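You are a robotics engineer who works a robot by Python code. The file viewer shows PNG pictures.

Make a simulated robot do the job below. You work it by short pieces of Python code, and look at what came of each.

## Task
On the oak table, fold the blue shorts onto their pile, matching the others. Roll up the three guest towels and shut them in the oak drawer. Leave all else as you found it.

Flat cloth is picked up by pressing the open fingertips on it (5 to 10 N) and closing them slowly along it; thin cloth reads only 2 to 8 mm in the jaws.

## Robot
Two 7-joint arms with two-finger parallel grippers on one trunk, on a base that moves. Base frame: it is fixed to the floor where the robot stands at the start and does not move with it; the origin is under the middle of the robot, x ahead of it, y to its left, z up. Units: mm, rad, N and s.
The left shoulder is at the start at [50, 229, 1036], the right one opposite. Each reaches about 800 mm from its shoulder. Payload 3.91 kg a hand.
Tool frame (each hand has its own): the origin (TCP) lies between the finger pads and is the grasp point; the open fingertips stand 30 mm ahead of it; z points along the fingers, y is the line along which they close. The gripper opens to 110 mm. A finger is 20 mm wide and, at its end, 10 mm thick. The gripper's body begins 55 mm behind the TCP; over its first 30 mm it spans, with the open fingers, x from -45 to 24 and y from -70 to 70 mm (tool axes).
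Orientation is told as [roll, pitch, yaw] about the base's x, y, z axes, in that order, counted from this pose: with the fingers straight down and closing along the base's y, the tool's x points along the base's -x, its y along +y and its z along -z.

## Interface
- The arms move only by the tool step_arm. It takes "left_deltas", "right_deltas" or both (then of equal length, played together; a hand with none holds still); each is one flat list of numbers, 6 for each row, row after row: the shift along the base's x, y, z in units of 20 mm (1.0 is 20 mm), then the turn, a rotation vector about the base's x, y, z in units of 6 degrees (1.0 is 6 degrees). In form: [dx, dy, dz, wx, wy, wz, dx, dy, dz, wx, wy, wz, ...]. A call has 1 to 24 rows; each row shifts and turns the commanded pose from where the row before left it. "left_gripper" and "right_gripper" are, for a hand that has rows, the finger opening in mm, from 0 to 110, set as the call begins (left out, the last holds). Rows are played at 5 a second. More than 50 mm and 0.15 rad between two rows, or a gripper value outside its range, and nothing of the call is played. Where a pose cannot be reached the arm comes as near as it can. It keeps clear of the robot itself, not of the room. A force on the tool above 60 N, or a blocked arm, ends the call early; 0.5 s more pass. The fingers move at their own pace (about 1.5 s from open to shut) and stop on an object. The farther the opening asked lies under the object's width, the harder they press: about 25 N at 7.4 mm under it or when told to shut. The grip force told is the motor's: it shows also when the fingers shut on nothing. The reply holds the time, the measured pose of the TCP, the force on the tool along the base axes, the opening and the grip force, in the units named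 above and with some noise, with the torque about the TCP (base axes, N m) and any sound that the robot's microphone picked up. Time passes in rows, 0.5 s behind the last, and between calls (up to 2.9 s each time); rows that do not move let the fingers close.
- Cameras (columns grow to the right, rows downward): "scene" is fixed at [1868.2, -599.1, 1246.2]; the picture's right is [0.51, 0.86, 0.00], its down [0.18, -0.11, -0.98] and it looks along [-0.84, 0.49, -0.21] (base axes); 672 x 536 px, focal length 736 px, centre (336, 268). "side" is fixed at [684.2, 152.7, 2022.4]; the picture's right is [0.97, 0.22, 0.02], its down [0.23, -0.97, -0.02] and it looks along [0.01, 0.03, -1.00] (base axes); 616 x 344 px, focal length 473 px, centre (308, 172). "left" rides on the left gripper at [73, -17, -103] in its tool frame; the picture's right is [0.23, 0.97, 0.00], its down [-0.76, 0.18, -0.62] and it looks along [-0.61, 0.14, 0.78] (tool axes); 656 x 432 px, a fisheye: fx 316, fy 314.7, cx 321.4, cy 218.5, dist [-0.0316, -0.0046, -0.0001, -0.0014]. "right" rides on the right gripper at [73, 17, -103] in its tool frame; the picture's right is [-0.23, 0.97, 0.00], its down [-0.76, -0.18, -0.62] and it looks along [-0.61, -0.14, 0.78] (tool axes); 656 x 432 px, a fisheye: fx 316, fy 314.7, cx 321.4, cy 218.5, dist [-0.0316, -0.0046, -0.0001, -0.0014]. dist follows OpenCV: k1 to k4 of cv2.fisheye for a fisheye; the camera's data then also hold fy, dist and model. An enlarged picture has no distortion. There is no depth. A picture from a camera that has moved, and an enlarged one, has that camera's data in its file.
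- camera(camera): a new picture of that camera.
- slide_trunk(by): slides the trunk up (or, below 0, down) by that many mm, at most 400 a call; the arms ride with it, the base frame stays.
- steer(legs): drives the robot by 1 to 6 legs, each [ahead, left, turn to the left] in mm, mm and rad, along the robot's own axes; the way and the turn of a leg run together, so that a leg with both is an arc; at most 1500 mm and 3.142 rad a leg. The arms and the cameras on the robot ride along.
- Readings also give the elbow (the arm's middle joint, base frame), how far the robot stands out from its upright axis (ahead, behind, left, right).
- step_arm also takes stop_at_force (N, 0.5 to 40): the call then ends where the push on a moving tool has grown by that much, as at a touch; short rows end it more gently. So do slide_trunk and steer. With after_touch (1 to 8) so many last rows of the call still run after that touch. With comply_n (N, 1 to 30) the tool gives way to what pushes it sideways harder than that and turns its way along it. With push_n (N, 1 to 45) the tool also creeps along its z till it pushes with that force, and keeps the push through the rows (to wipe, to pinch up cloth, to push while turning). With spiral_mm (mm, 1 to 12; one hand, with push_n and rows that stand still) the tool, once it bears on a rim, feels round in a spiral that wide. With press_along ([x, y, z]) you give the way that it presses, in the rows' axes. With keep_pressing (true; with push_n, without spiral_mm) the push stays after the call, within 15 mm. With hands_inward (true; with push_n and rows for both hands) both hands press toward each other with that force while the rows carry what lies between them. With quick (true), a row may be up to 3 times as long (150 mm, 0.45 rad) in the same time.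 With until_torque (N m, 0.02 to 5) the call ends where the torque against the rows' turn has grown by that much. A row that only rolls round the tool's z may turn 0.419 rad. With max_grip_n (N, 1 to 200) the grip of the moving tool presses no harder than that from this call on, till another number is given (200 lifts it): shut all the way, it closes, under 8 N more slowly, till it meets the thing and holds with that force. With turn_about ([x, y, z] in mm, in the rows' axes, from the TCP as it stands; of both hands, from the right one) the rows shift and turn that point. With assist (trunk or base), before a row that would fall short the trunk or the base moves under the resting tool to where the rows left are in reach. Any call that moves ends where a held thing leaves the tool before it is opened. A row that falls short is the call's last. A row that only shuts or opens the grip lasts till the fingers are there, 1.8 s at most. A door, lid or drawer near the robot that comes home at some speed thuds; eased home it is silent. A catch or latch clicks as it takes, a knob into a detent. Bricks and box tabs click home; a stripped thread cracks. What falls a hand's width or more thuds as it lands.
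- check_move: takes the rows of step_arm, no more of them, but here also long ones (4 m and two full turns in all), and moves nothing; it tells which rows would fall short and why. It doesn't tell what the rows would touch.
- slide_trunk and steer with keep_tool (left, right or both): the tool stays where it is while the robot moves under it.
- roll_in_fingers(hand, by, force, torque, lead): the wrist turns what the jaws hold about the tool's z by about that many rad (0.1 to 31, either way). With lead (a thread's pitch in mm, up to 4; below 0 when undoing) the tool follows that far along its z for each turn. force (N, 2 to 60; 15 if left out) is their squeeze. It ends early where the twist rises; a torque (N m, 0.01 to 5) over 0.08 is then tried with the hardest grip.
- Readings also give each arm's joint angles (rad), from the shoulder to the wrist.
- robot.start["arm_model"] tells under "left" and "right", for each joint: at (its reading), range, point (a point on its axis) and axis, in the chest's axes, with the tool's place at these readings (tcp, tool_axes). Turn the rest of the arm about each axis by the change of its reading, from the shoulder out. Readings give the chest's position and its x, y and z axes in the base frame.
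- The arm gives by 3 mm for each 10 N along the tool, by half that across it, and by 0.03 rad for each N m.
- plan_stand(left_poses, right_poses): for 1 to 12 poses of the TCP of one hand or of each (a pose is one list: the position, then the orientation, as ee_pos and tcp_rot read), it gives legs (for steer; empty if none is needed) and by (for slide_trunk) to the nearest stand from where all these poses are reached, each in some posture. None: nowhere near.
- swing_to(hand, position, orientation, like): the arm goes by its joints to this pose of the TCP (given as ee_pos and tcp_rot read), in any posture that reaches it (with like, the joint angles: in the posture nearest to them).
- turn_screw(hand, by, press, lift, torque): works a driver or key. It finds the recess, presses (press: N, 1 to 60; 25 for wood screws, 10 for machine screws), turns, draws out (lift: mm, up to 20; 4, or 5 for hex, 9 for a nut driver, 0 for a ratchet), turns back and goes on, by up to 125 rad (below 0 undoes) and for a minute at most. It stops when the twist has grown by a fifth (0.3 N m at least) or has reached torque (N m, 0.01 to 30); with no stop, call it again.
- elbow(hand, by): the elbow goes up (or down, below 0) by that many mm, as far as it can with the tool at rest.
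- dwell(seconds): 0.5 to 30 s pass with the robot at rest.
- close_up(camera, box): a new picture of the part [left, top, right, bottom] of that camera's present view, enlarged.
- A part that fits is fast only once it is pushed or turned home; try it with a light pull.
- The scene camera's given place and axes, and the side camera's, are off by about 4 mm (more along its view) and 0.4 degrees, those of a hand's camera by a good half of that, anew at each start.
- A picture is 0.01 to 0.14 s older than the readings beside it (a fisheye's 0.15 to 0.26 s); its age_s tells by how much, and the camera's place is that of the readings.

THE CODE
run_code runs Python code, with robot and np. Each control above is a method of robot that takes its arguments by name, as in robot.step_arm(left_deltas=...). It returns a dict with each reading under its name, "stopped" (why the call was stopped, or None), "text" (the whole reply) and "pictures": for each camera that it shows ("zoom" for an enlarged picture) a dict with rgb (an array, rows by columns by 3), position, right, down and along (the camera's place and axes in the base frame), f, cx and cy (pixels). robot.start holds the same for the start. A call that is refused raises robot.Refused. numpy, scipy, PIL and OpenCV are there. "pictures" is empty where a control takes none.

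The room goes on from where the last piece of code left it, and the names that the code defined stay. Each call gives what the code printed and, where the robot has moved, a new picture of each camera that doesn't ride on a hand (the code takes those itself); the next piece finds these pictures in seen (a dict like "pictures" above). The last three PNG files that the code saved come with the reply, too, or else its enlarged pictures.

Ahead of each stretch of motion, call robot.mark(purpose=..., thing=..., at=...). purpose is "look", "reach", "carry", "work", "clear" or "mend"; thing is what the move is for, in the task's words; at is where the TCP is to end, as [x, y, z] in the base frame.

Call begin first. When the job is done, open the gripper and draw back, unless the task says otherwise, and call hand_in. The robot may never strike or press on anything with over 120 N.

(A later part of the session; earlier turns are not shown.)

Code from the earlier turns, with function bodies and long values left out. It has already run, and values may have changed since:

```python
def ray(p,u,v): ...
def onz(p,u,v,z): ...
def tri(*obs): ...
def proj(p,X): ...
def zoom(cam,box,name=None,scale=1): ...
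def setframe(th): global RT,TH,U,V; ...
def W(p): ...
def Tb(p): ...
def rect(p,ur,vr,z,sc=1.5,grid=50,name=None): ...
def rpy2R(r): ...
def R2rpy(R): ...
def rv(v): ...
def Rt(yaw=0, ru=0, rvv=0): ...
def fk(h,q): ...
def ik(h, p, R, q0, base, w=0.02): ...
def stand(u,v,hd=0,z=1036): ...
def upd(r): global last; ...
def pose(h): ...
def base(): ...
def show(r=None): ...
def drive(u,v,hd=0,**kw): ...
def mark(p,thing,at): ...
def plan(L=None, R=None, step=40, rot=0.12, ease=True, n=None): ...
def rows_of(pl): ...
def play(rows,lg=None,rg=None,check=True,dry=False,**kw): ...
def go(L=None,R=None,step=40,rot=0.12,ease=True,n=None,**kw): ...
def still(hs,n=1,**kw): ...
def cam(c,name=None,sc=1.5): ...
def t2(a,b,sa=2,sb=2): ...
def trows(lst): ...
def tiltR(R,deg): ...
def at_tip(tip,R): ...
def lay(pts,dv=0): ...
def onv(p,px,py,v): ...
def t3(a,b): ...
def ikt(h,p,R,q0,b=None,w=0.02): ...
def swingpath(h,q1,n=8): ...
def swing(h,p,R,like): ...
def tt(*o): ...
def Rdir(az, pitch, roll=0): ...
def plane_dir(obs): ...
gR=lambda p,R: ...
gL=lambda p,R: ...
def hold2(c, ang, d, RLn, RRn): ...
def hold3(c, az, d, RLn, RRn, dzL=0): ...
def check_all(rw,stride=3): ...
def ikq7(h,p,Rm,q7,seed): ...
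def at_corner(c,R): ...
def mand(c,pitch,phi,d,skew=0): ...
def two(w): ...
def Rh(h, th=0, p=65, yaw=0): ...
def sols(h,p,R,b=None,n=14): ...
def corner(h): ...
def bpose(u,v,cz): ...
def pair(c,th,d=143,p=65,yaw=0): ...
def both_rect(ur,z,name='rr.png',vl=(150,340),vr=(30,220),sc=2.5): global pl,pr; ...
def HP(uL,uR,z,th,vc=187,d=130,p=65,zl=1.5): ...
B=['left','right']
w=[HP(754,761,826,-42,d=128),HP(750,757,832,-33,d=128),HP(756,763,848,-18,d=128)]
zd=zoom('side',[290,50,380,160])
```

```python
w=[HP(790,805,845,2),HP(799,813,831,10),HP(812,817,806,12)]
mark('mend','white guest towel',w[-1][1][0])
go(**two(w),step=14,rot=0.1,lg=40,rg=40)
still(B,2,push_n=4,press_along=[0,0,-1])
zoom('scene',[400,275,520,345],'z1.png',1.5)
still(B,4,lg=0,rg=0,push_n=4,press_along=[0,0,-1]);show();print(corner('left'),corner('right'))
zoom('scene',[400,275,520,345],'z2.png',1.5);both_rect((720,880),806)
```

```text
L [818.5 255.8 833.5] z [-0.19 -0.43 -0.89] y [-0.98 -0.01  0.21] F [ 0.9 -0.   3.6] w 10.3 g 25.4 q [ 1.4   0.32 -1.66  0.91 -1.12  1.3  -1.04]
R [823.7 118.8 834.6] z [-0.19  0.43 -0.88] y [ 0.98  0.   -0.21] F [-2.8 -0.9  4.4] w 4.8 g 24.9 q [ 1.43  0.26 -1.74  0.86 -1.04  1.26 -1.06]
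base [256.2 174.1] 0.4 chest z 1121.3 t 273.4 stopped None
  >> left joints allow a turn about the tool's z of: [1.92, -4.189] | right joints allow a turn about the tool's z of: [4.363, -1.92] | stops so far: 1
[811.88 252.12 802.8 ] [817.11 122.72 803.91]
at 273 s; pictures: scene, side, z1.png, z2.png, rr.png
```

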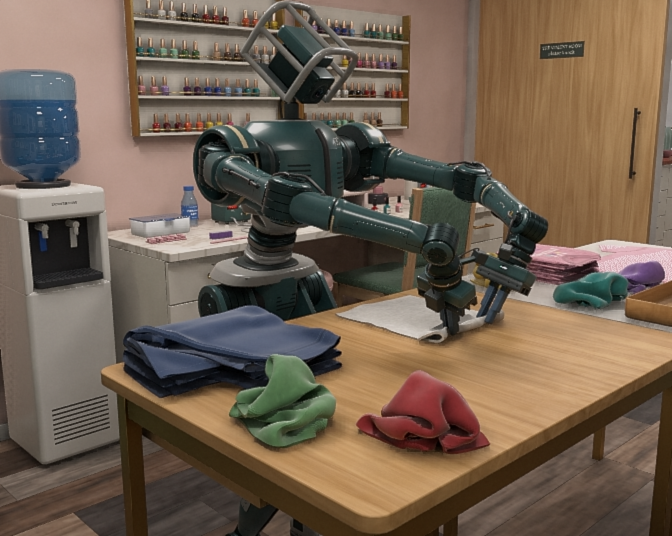

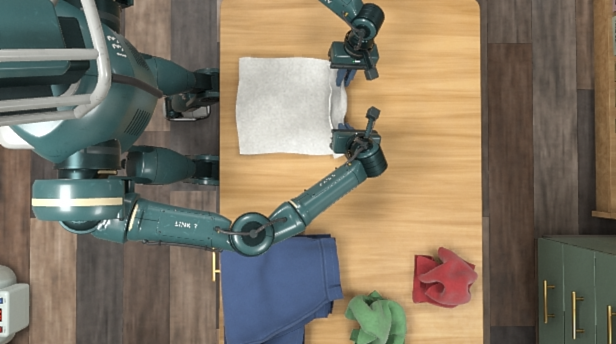

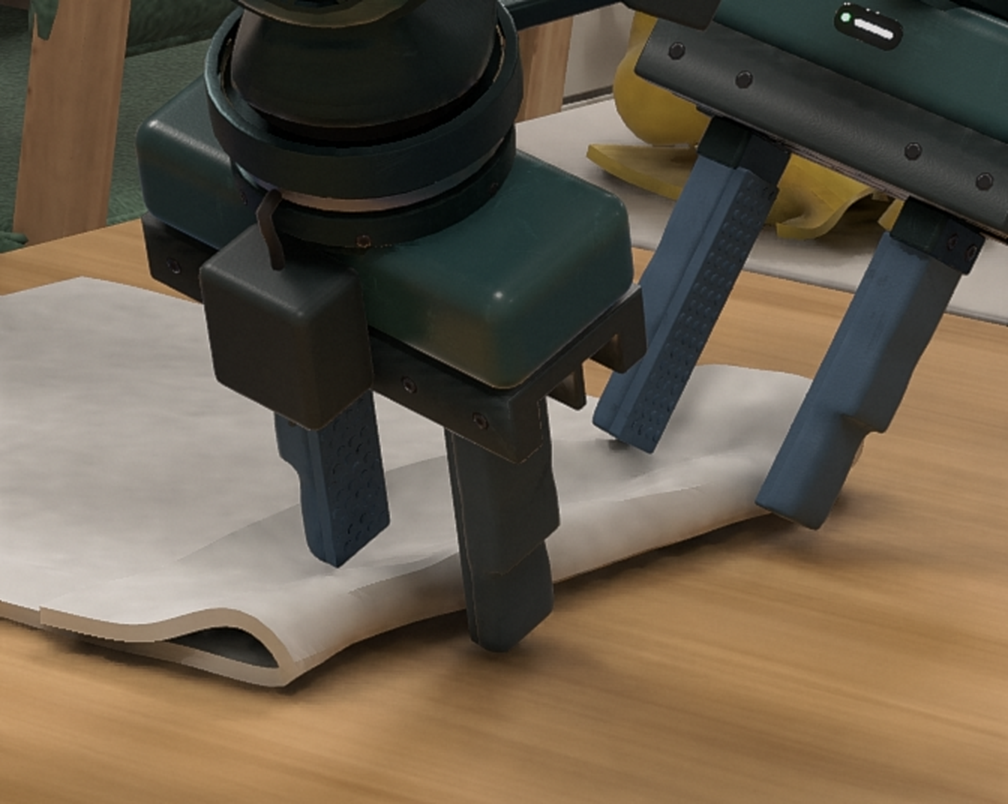

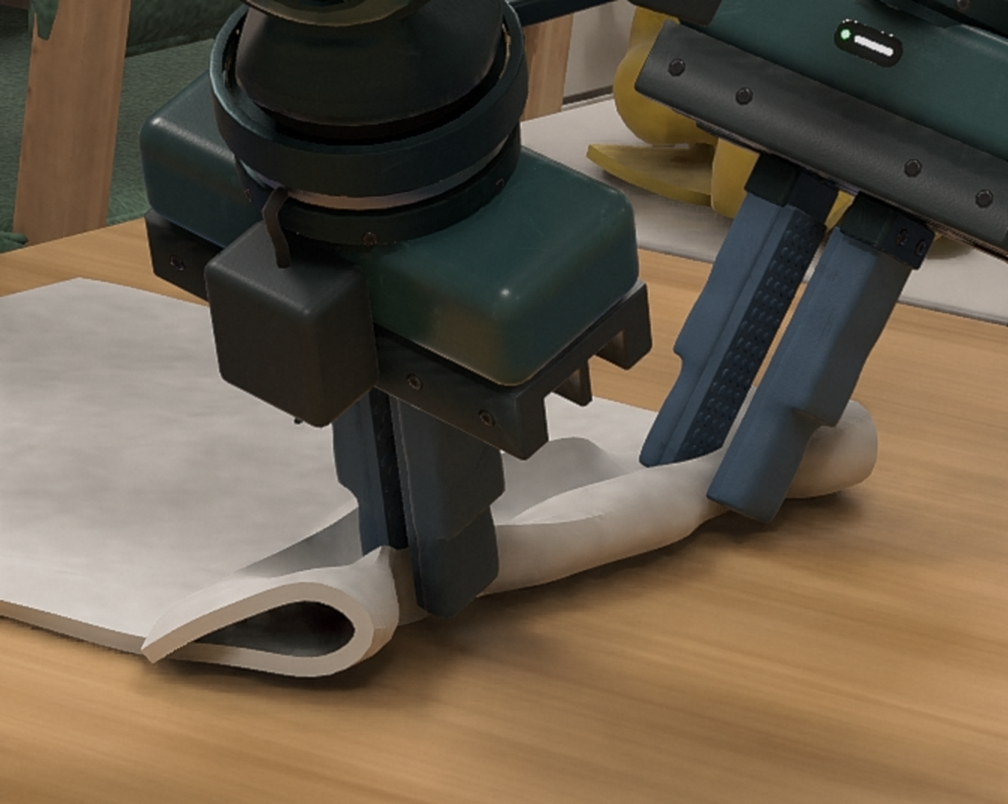

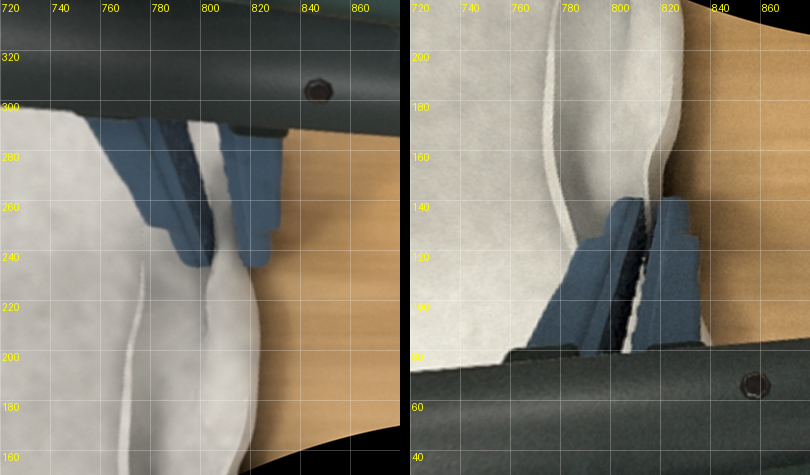

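```python
show()
def flip(cL,cR,prof,**kw):
    return [HP(cL-t,cR-t,z,th,**kw) for t,z,th in prof]
w=flip(812,817,[(7,824,1),(25,840,-15),(54,836,-31),(75,827,-37),(90,818,-38)],d=129,vc=187.5)
rw=rows_of(plan(**two(w),step=13,rot=0.09));print(check_all(rw))
mark('work','white guest towel',w[-1][1][0])
play(rw);show()
zoom('scene',[380,270,510,345],'z2.png',1.5);zd=zoom('side',[280,50,370,160]);rect(zd,(680,840),(40,340),812,3.2,20,'z1.png');both_rect((670,830),808)
```

```text
L [818.5 255.8 833.5] z [-0.19 -0.43 -0.89] y [-0.98 -0.01  0.21] F [ 0.9 -0.   3.6] w 10.3 g 25.4 q [ 1.4   0.32 -1.66  0.91 -1.12  1.3  -1.04]
R [823.7 118.8 834.6] z [-0.19  0.43 -0.88] y [ 0.98  0.   -0.21] F [-2.8 -0.9  4.4] w 4.8 g 24.9 q [ 1.43  0.26 -1.74  0.86 -1.04  1.26 -1.06]
base [256.2 174.1] 0.4 chest z 1121.3 t 273.4 stopped None
  >> left joints allow a turn about the tool's z of: [1.92, -4.189] | right joints allow a turn about the tool's z of: [4.363, -1.92] | stops so far: 1
(1, 'every row is in reach')
L [702.6 254.8 842.2] z [ 0.56 -0.42 -0.72] y [-0.79  0.   -0.62] F [ 0.2 -0.3  0.9] w 5.1 g 24.9 q [ 1.33  0.8  -1.82  2.13 -2.65  0.82  0.03]
R [707.5 119.1 840.7] z [ 0.56  0.42 -0.71] y [ 0.79 -0.01  0.61] F [1.1 0.  0.3] w 4.6 g 25.5 q [ 1.43  0.7  -1.94  2.09 -2.68  0.82  0.18]
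base [256.2 174.1] 0.4 chest z 1121.8 t 276.7 stopped None
  >> left joints allow a turn about the tool's z of: [3.491, -4.363] | right joints allow a turn about the tool's z of: [4.189, -3.665] | stops so far: 1
at 277 s; pictures: scene, side, z2.png, z1.png, rr.png
```

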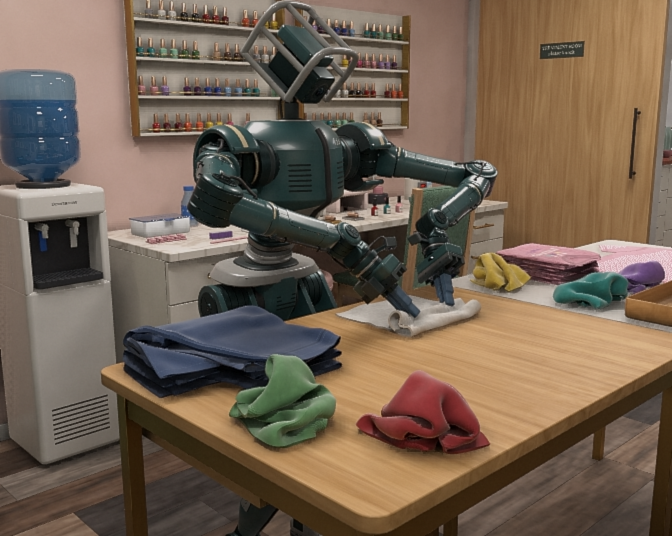

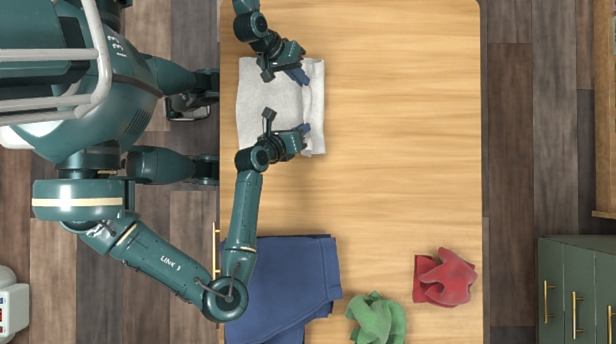

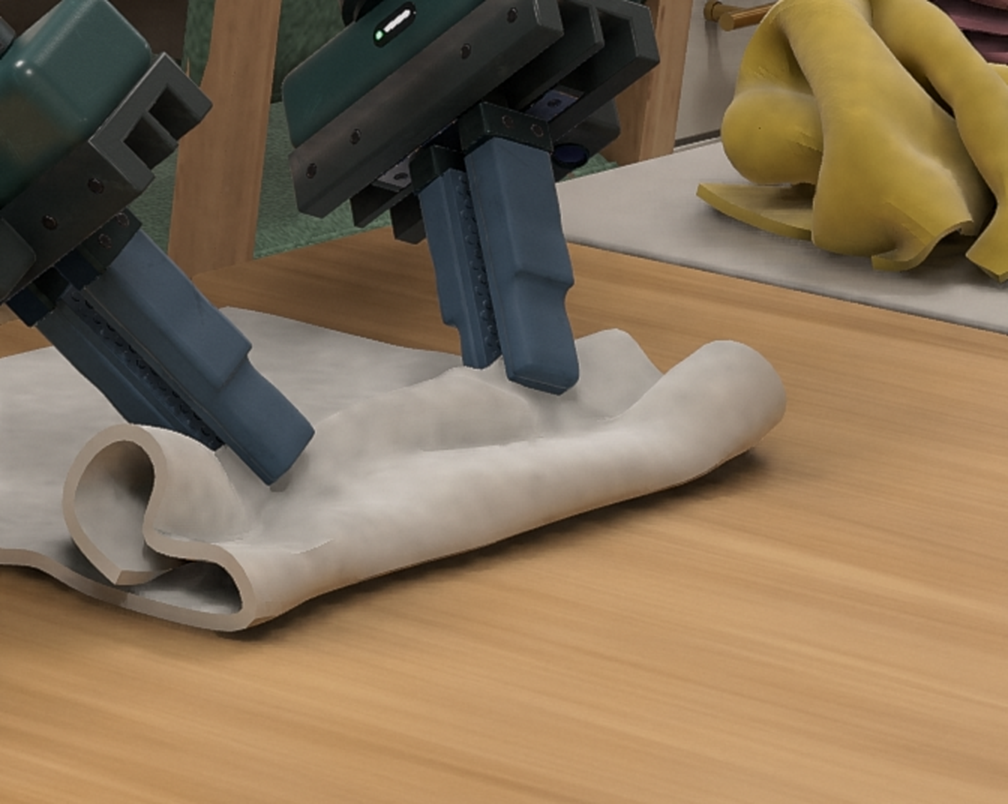

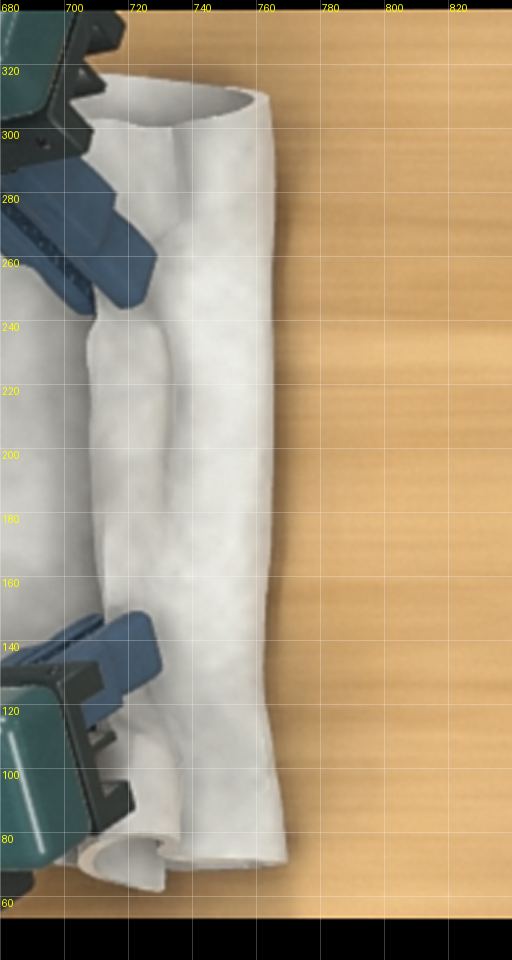

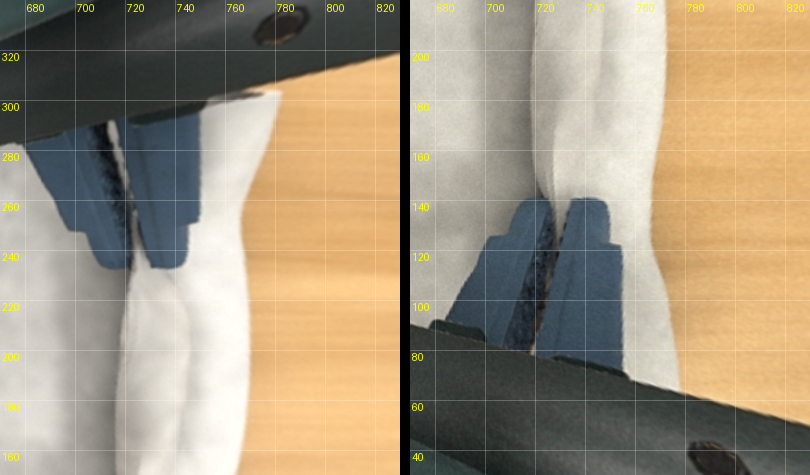

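```python
w=flip(812,817,[(72,840,-36),(42,850,-32),(20,845,-28),(19,829,-28)],d=129,vc=187.5)
mark('mend','white guest towel',w[-1][1][0])
go(**two(w),step=14,rot=0.09);show()
zoom('scene',[390,265,520,345],'z2.png',1.5);zd=zoom('side',[290,50,380,160]);rect(zd,(700,860),(40,340),812,3.2,20,'z1.png');both_rect((700,860),804)
```

```text
L [778.4 256.  858. ] z [ 0.43 -0.43 -0.8 ] y [-0.88  0.   -0.47] F [ 0.  -0.4 -0.4] w 5.1 g 25.1 q [ 1.51  0.68 -1.86  1.79 -2.03  0.67 -0.35]
R [783.8 119.1 856.5] z [ 0.43  0.42 -0.8 ] y [ 0.88 -0.    0.47] F [ 0.4 -0.3 -0.4] w 4.6 g 25.2 q [ 1.63  0.58 -2.01  1.76 -2.05  0.6  -0.2 ]
base [256.2 174.1] 0.4 chest z 1123.1 t 279.0 stopped None
  >> left joints allow a turn about the tool's z of: [3.316, -4.363] | right joints allow a turn about the tool's z of: [4.363, -3.491] | stops so far: 1
at 279 s; pictures: scene, side, z2.png, z1.png, rr.png
```

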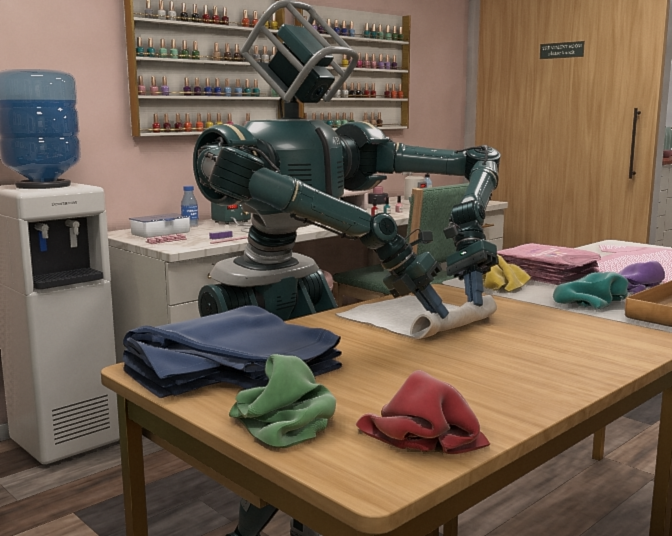

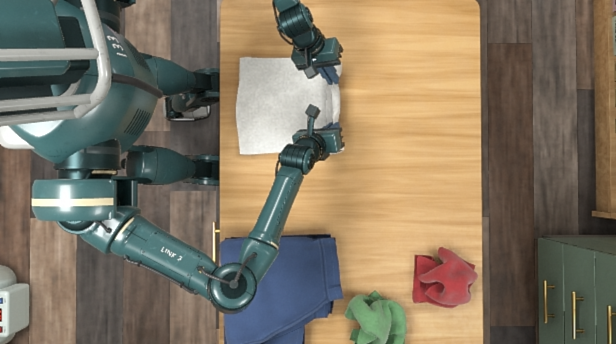

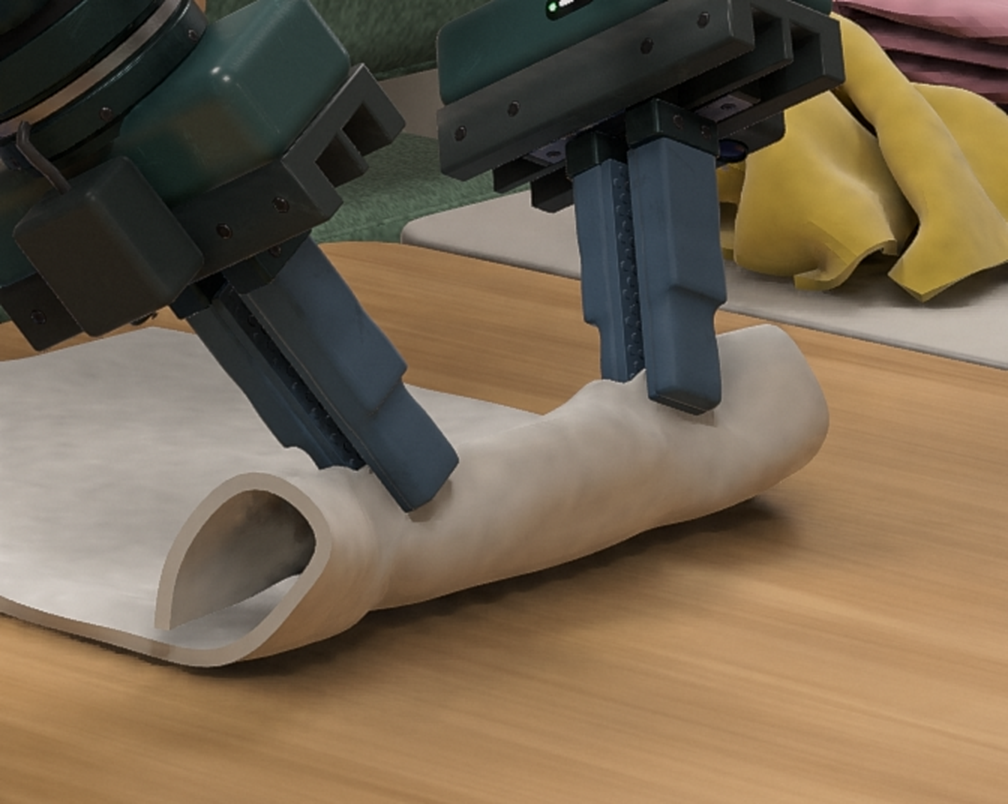

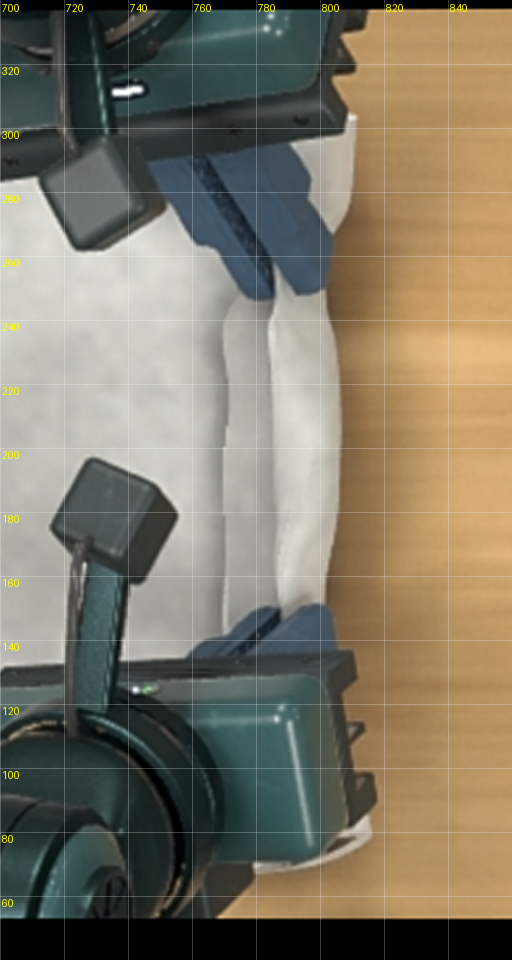

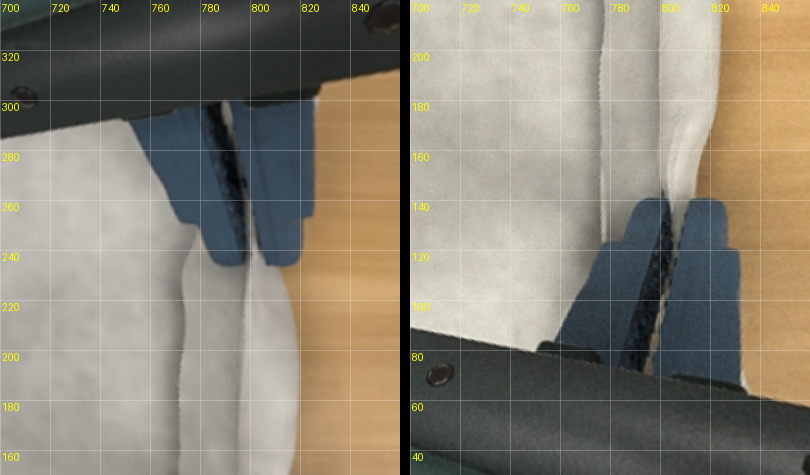

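```python
w=flip(812,817,[(32,829,-32),(47,829,-36),(64,825,-39),(79,819,-40),(88,815,-40)],d=129,vc=187.5)
rw=rows_of(plan(**two(w),step=10,rot=0.09));print(check_all(rw))
mark('work','white guest towel',w[-1][1][0])
play(rw);show()
zoom('scene',[380,270,510,345],'z2.png',1.5);zd=zoom('side',[280,50,370,160]);rect(zd,(680,840),(40,340),812,3.2,20,'z1.png');both_rect((670,830),808)
```

```text
(1, 'every row is in reach')
L [703.7 255.8 840.6] z [ 0.58 -0.42 -0.7 ] y [-0.77  0.   -0.64] F [ 0.5 -0.3 -0.3] w 5.1 g 25.5 q [ 1.31  0.81 -1.82  2.13 -2.72  0.83  0.05]
R [709.2 119.5 839.3] z [ 0.58  0.42 -0.7 ] y [0.77 0.   0.64] F [ 1.1 -0.4 -0.2] w 4.6 g 24.9 q [ 1.41  0.7  -1.94  2.09 -2.74  0.82  0.19]
base [256.2 174.1] 0.4 chest z 1122.4 t 281.1 stopped None
  >> left joints allow a turn about the tool's z of: [3.491, -4.363] | right joints allow a turn about the tool's z of: [4.189, -3.491] | stops so far: 1
at 281 s; pictures: scene, side, z2.png, z1.png, rr.png
```

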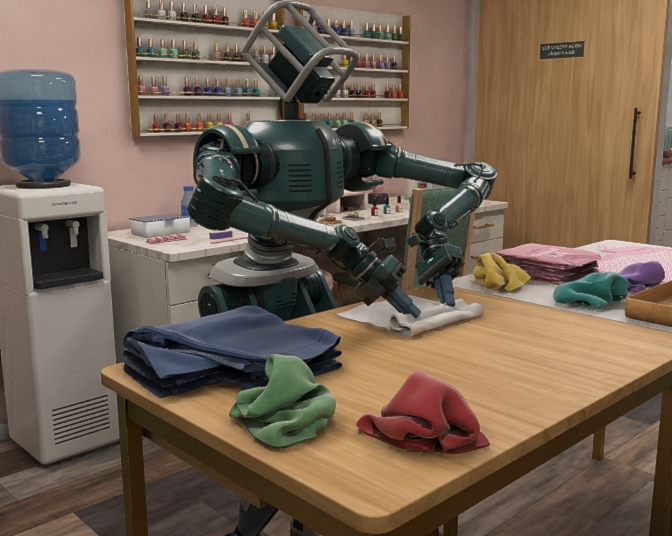

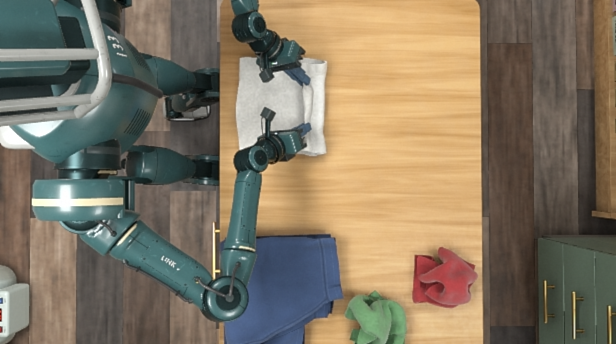

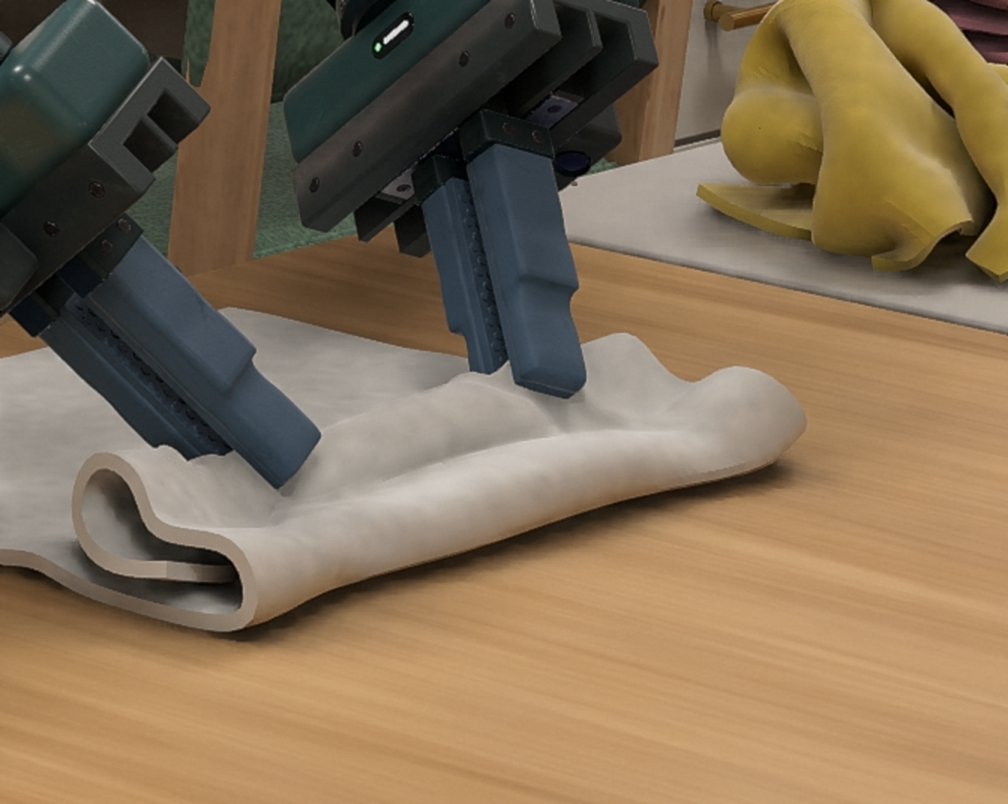

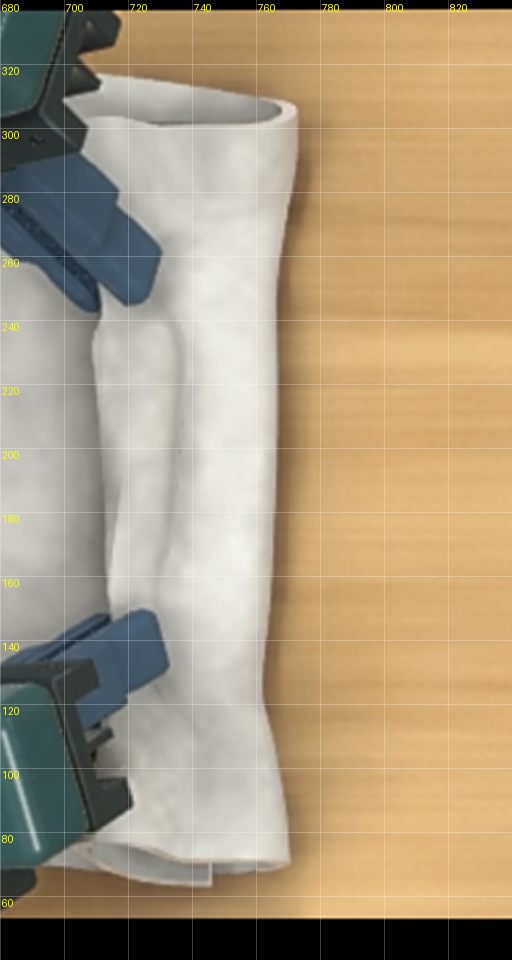

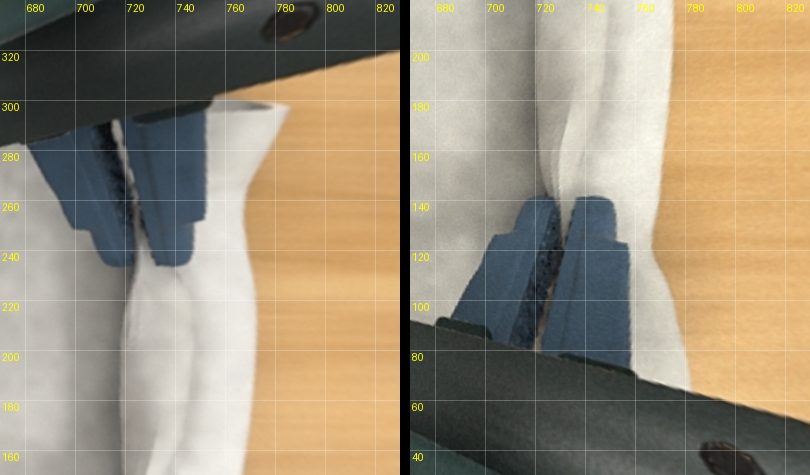

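```python
go(**two(flip(812,817,[(74,814,-42)],d=129,vc=187.5)),step=7,rot=0.09)
zoom('scene',[380,270,510,345],'z3.png',1.5)
w=flip(812,817,[(80,821,-39),(90,826,-33),(97,828,-24),(88,846,-10)],d=129,vc=187.5)
mark('clear','white guest towel',w[-1][1][0])
go(**two(w),step=12,rot=0.11,lg=46,rg=46,ease=False);show()
zoom('scene',[380,270,510,345],'z2.png',1.5);both_rect((670,830),812)
```

```text
L [718.8 255.9 877.7] z [ 0.16 -0.42 -0.89] y [-0.98 -0.   -0.18] F [ 0.3  0.5 -0.6] w 46.2 g 0.0 q [ 1.58  0.72 -1.82  1.87 -1.61  0.86 -0.47]
R [724.5 118.6 876.6] z [ 0.16  0.42 -0.89] y [0.98 0.   0.18] F [-0.7 -1.3 -0.4] w 46.2 g 0.1 q [ 1.69  0.62 -1.96  1.83 -1.55  0.77 -0.42]
base [256.2 174.1] 0.4 chest z 1121.5 t 283.9 stopped None
  >> left joints allow a turn about the tool's z of: [2.443, -3.491] | right joints allow a turn about the tool's z of: [3.84, -2.443] | stops so far: 1
at 284 s; pictures: scene, side, z3.png, z2.png, rr.png
```

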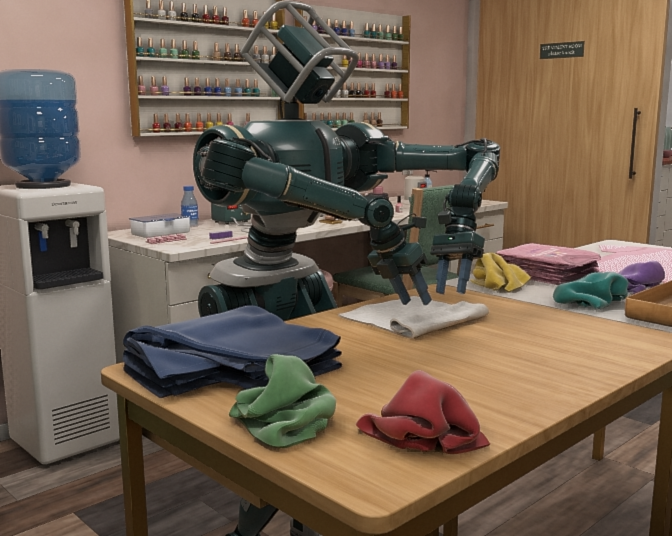

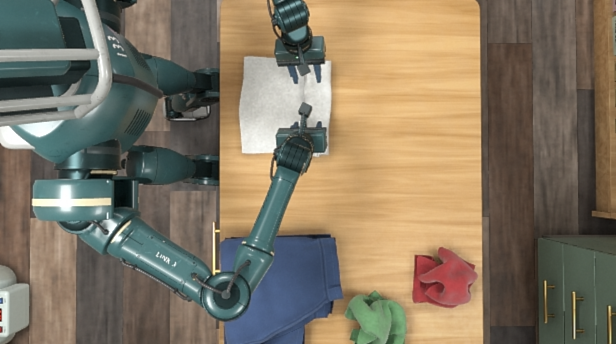

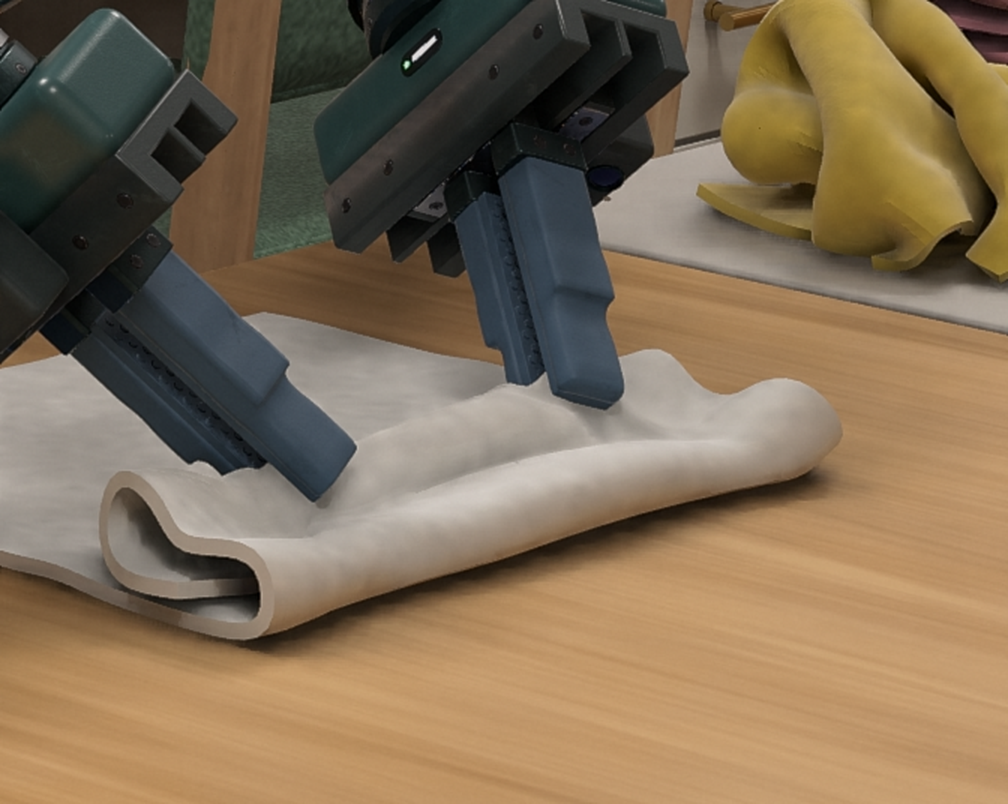

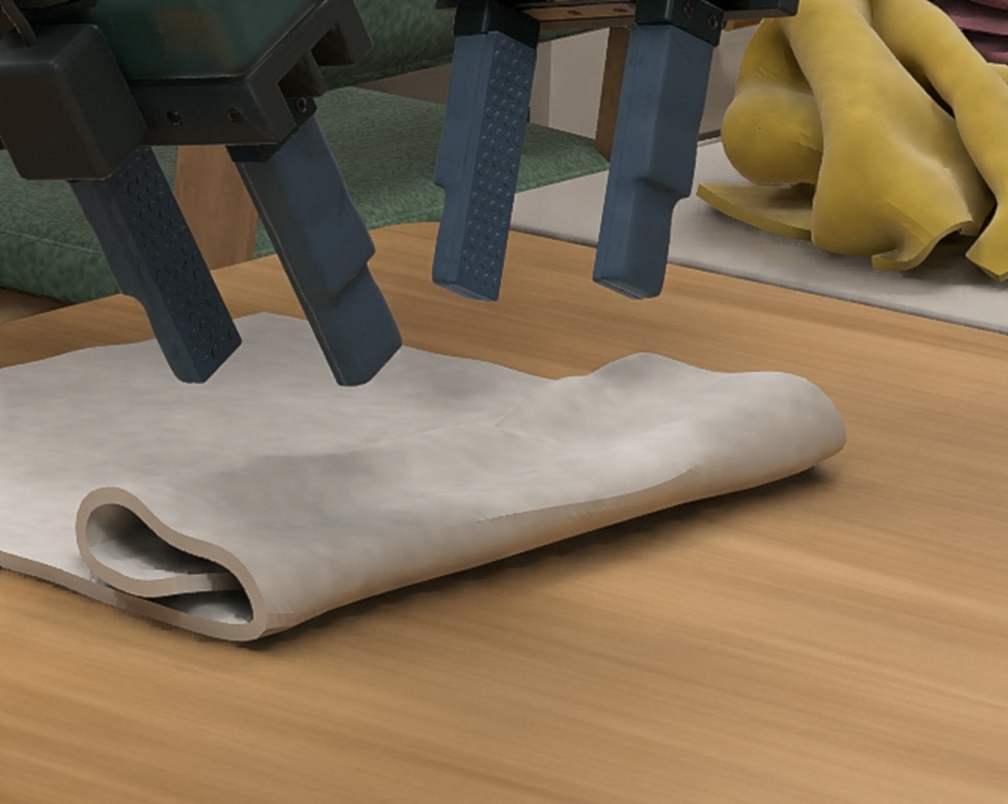

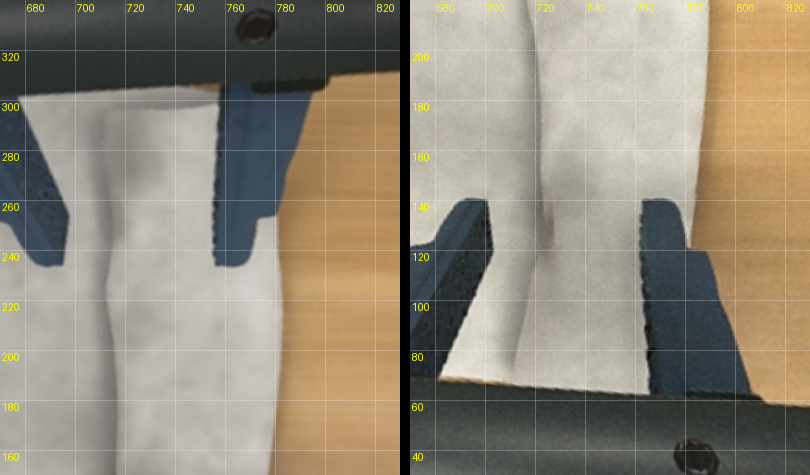

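```python
cL,cR=769,773
w=[HP(cL-14,cR-14,843,4),HP(cL,cR,826,14),HP(cL,cR,809,15)]
mark('work','white guest towel',w[-1][1][0])
go(**two(w),step=16,rot=0.11,lg=46,rg=46)
still(B,2,push_n=3,press_along=[0,0,-1])
still(B,4,lg=0,rg=0,push_n=3,press_along=[0,0,-1]);show();print(corner('left'),corner('right'))
zoom('scene',[380,270,510,345],'z2.png',1.5);both_rect((670,830),810)
```

```text
L [777.2 255.1 834.5] z [-0.24 -0.42 -0.87] y [-0.96  0.    0.26] F [ 0.9 -0.4  3.1] w 4.6 g 25.2 q [ 1.41  0.42 -1.71  1.14 -1.1   1.25 -0.93]
R [781.  118.9 834. ] z [-0.23  0.42 -0.88] y [ 0.97  0.   -0.26] F [-1.5 -1.8  3.3] w 4.6 g 25.1 q [ 1.46  0.36 -1.8   1.11 -1.02  1.2  -0.92]
base [256.2 174.1] 0.4 chest z 1121.5 t 289.9 stopped None
  >> left joints allow a turn about the tool's z of: [2.094, -4.363] | right joints allow a turn about the tool's z of: [4.189, -2.094] | stops so far: 1
[768.98 251.43 804.19] [772.86 122.37 803.63]
at 290 s; pictures: scene, side, z2.png, rr.png
```

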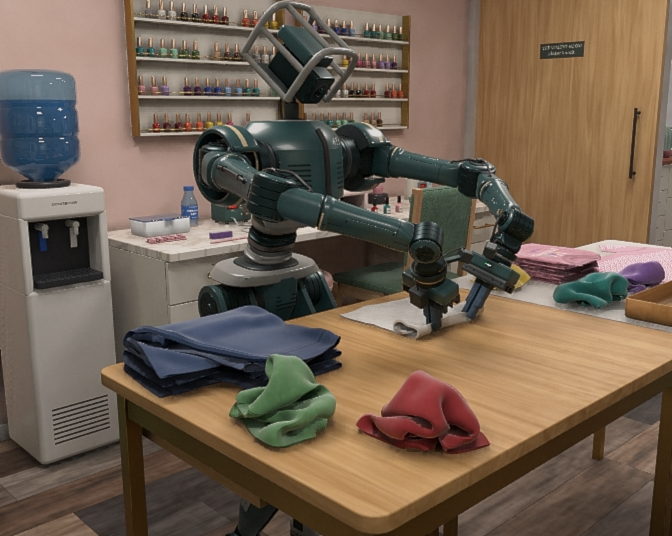

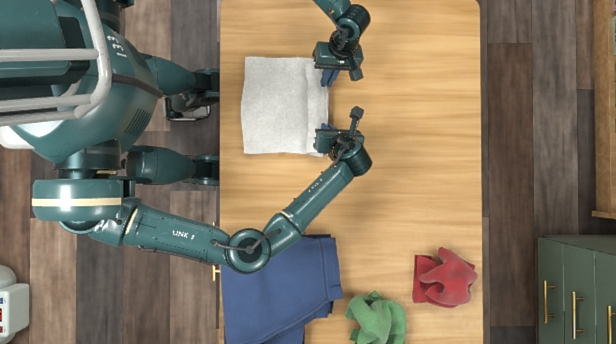

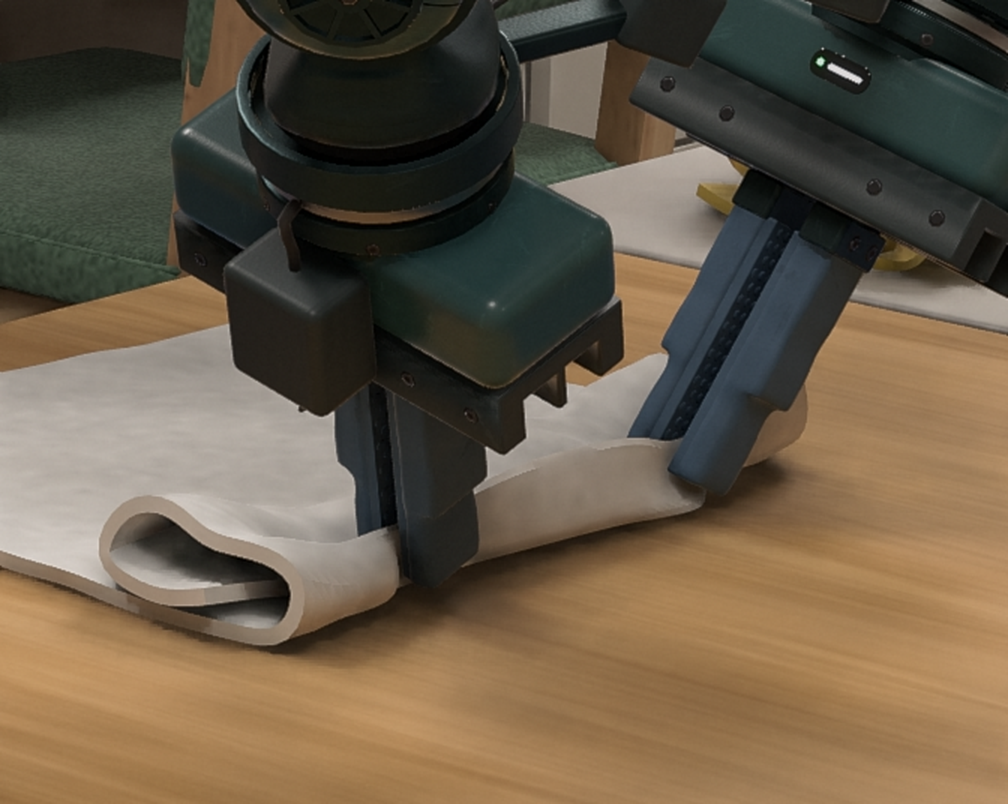

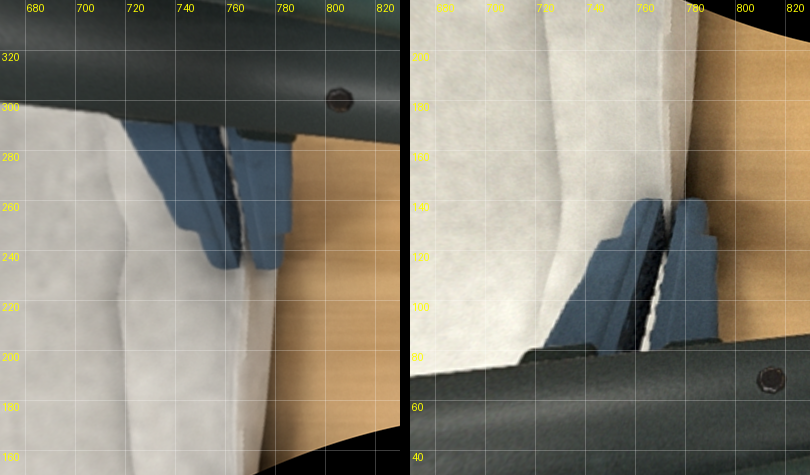

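```python
w=flip(cL,cR,[(8,823,3),(28,837,-12),(58,840,-24),(88,832,-31),(110,820,-33)],d=129,vc=187)
rw=rows_of(plan(**two(w),step=14,rot=0.1));print(check_all(rw))
play(rw);show()
zoom('scene',[350,270,480,345],'z2.png',1.5);zd=zoom('side',[250,50,350,160]);rect(zd,(580,780),(40,340),812,3.2,20,'z1.png');
```

```text
(1, 'every row is in reach')
L [642.  255.6 846.9] z [ 0.49 -0.42 -0.76] y [-0.84  0.   -0.54] F [ 0.2 -0.3 -0.6] w 4.4 g 24.2 q [ 1.36  0.85 -1.88  2.31 -2.65  0.92  0.12]
R [645.7 119.6 844.7] z [ 0.49  0.43 -0.76] y [ 0.84 -0.01  0.54] F [ 0.6 -0.5 -0.8] w 4.6 g 25.0 q [ 1.47  0.73 -2.    2.28 -2.68  0.92  0.29]
base [256.2 174.1] 0.4 chest z 1122.6 t 292.9 stopped None
  >> left joints allow a turn about the tool's z of: [3.665, -4.189] | right joints allow a turn about the tool's z of: [4.014, -3.84] | stops so far: 1
at 293 s; pictures: scene, side, z2.png, z1.png
```

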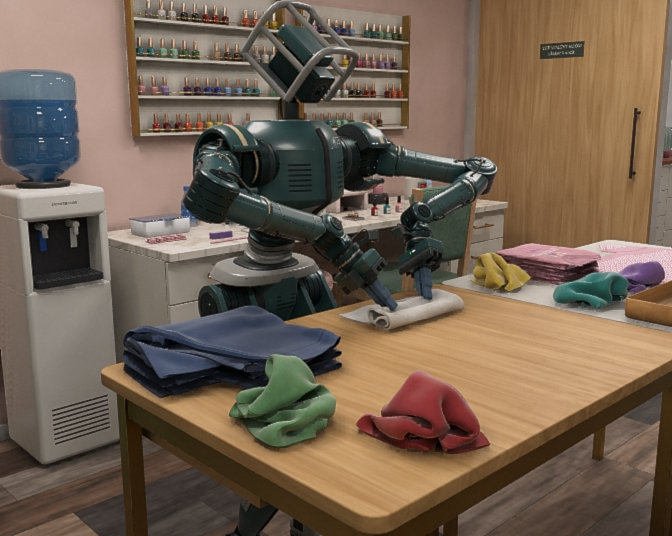

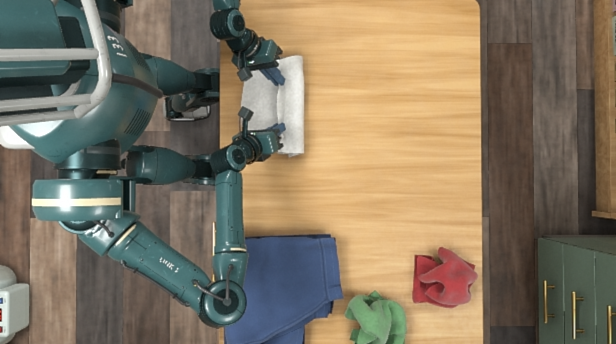

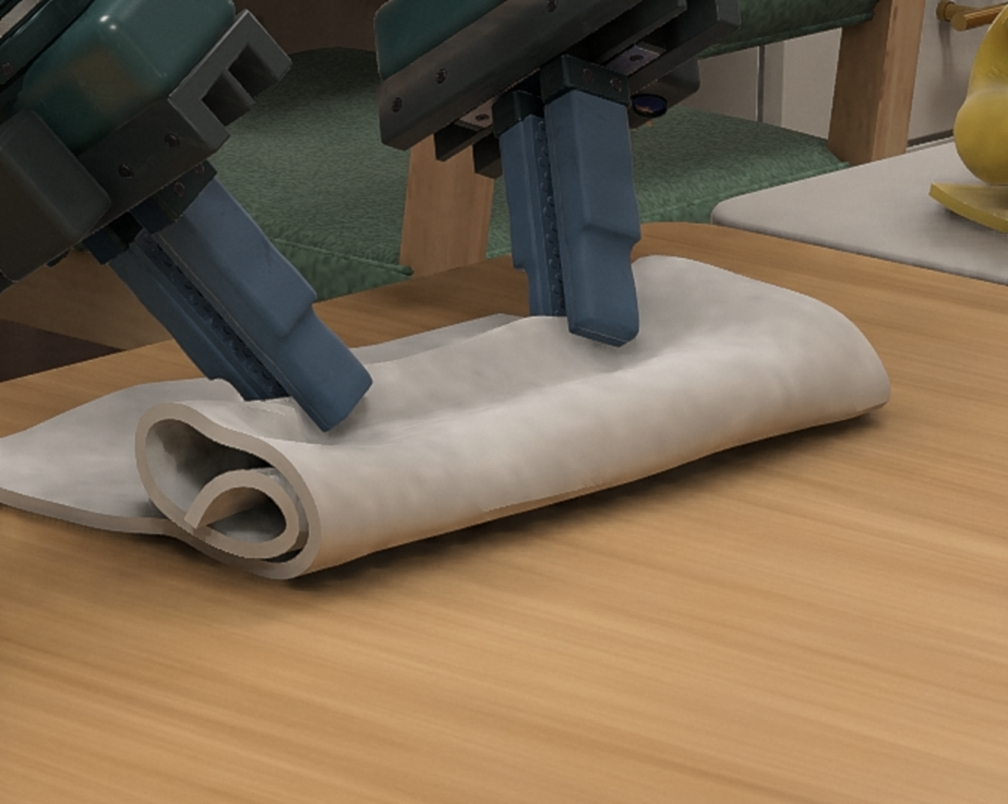

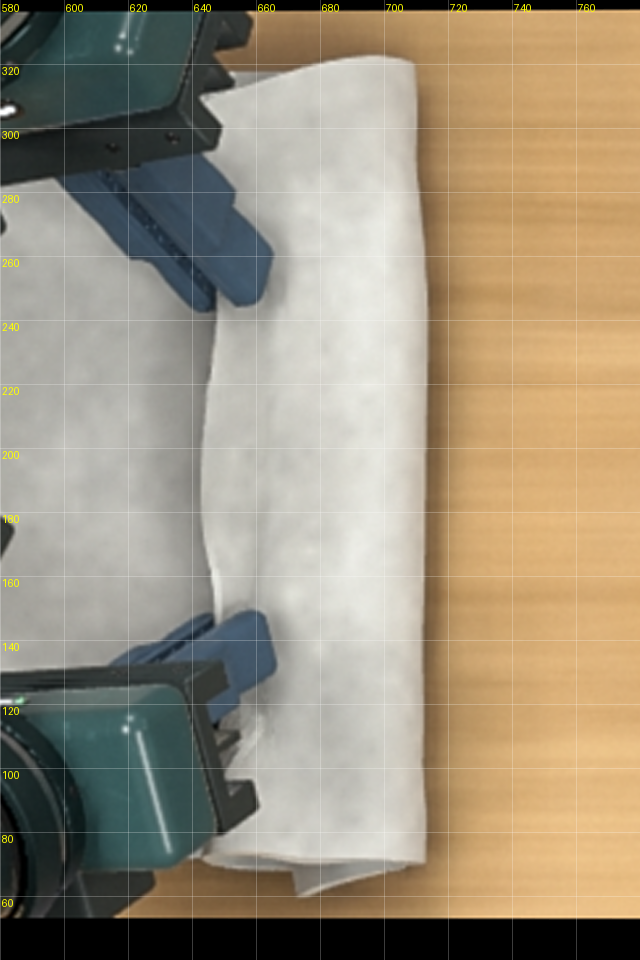

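```python
w=flip(cL,cR,[(115,828,-30),(120,834,-23),(110,850,-8),(80,852,12)],d=129,vc=187)
mark('reach','white guest towel',HP(702,706,812,24)[1][0])
go(**two(w),step=14,rot=0.12,lg=50,rg=50,ease=False);show()
zoom('scene',[350,270,480,345],'z2.png',1.5);both_rect((600,760),815)
```

```text
L [695.1 254.4 884.2] z [-0.19 -0.42 -0.89] y [-0.98 -0.    0.21] F [ 0.2 -0.  -0.4] w 49.9 g 0.1 q [ 1.55  0.65 -1.76  1.69 -1.19  1.12 -0.62]
R [698.8 118.2 882.8] z [-0.19  0.42 -0.89] y [ 0.98  0.01 -0.21] F [-1.7 -1.8 -0.4] w 50.4 g 0.1 q [ 1.62  0.58 -1.87  1.66 -1.11  1.04 -0.63]
base [256.2 174.1] 0.4 chest z 1122.2 t 295.0 stopped None
  >> left joints allow a turn about the tool's z of: [2.443, -4.189] | right joints allow a turn about the tool's z of: [4.189, -2.443] | stops so far: 1
at 295 s; pictures: scene, side, z2.png, rr.png
```

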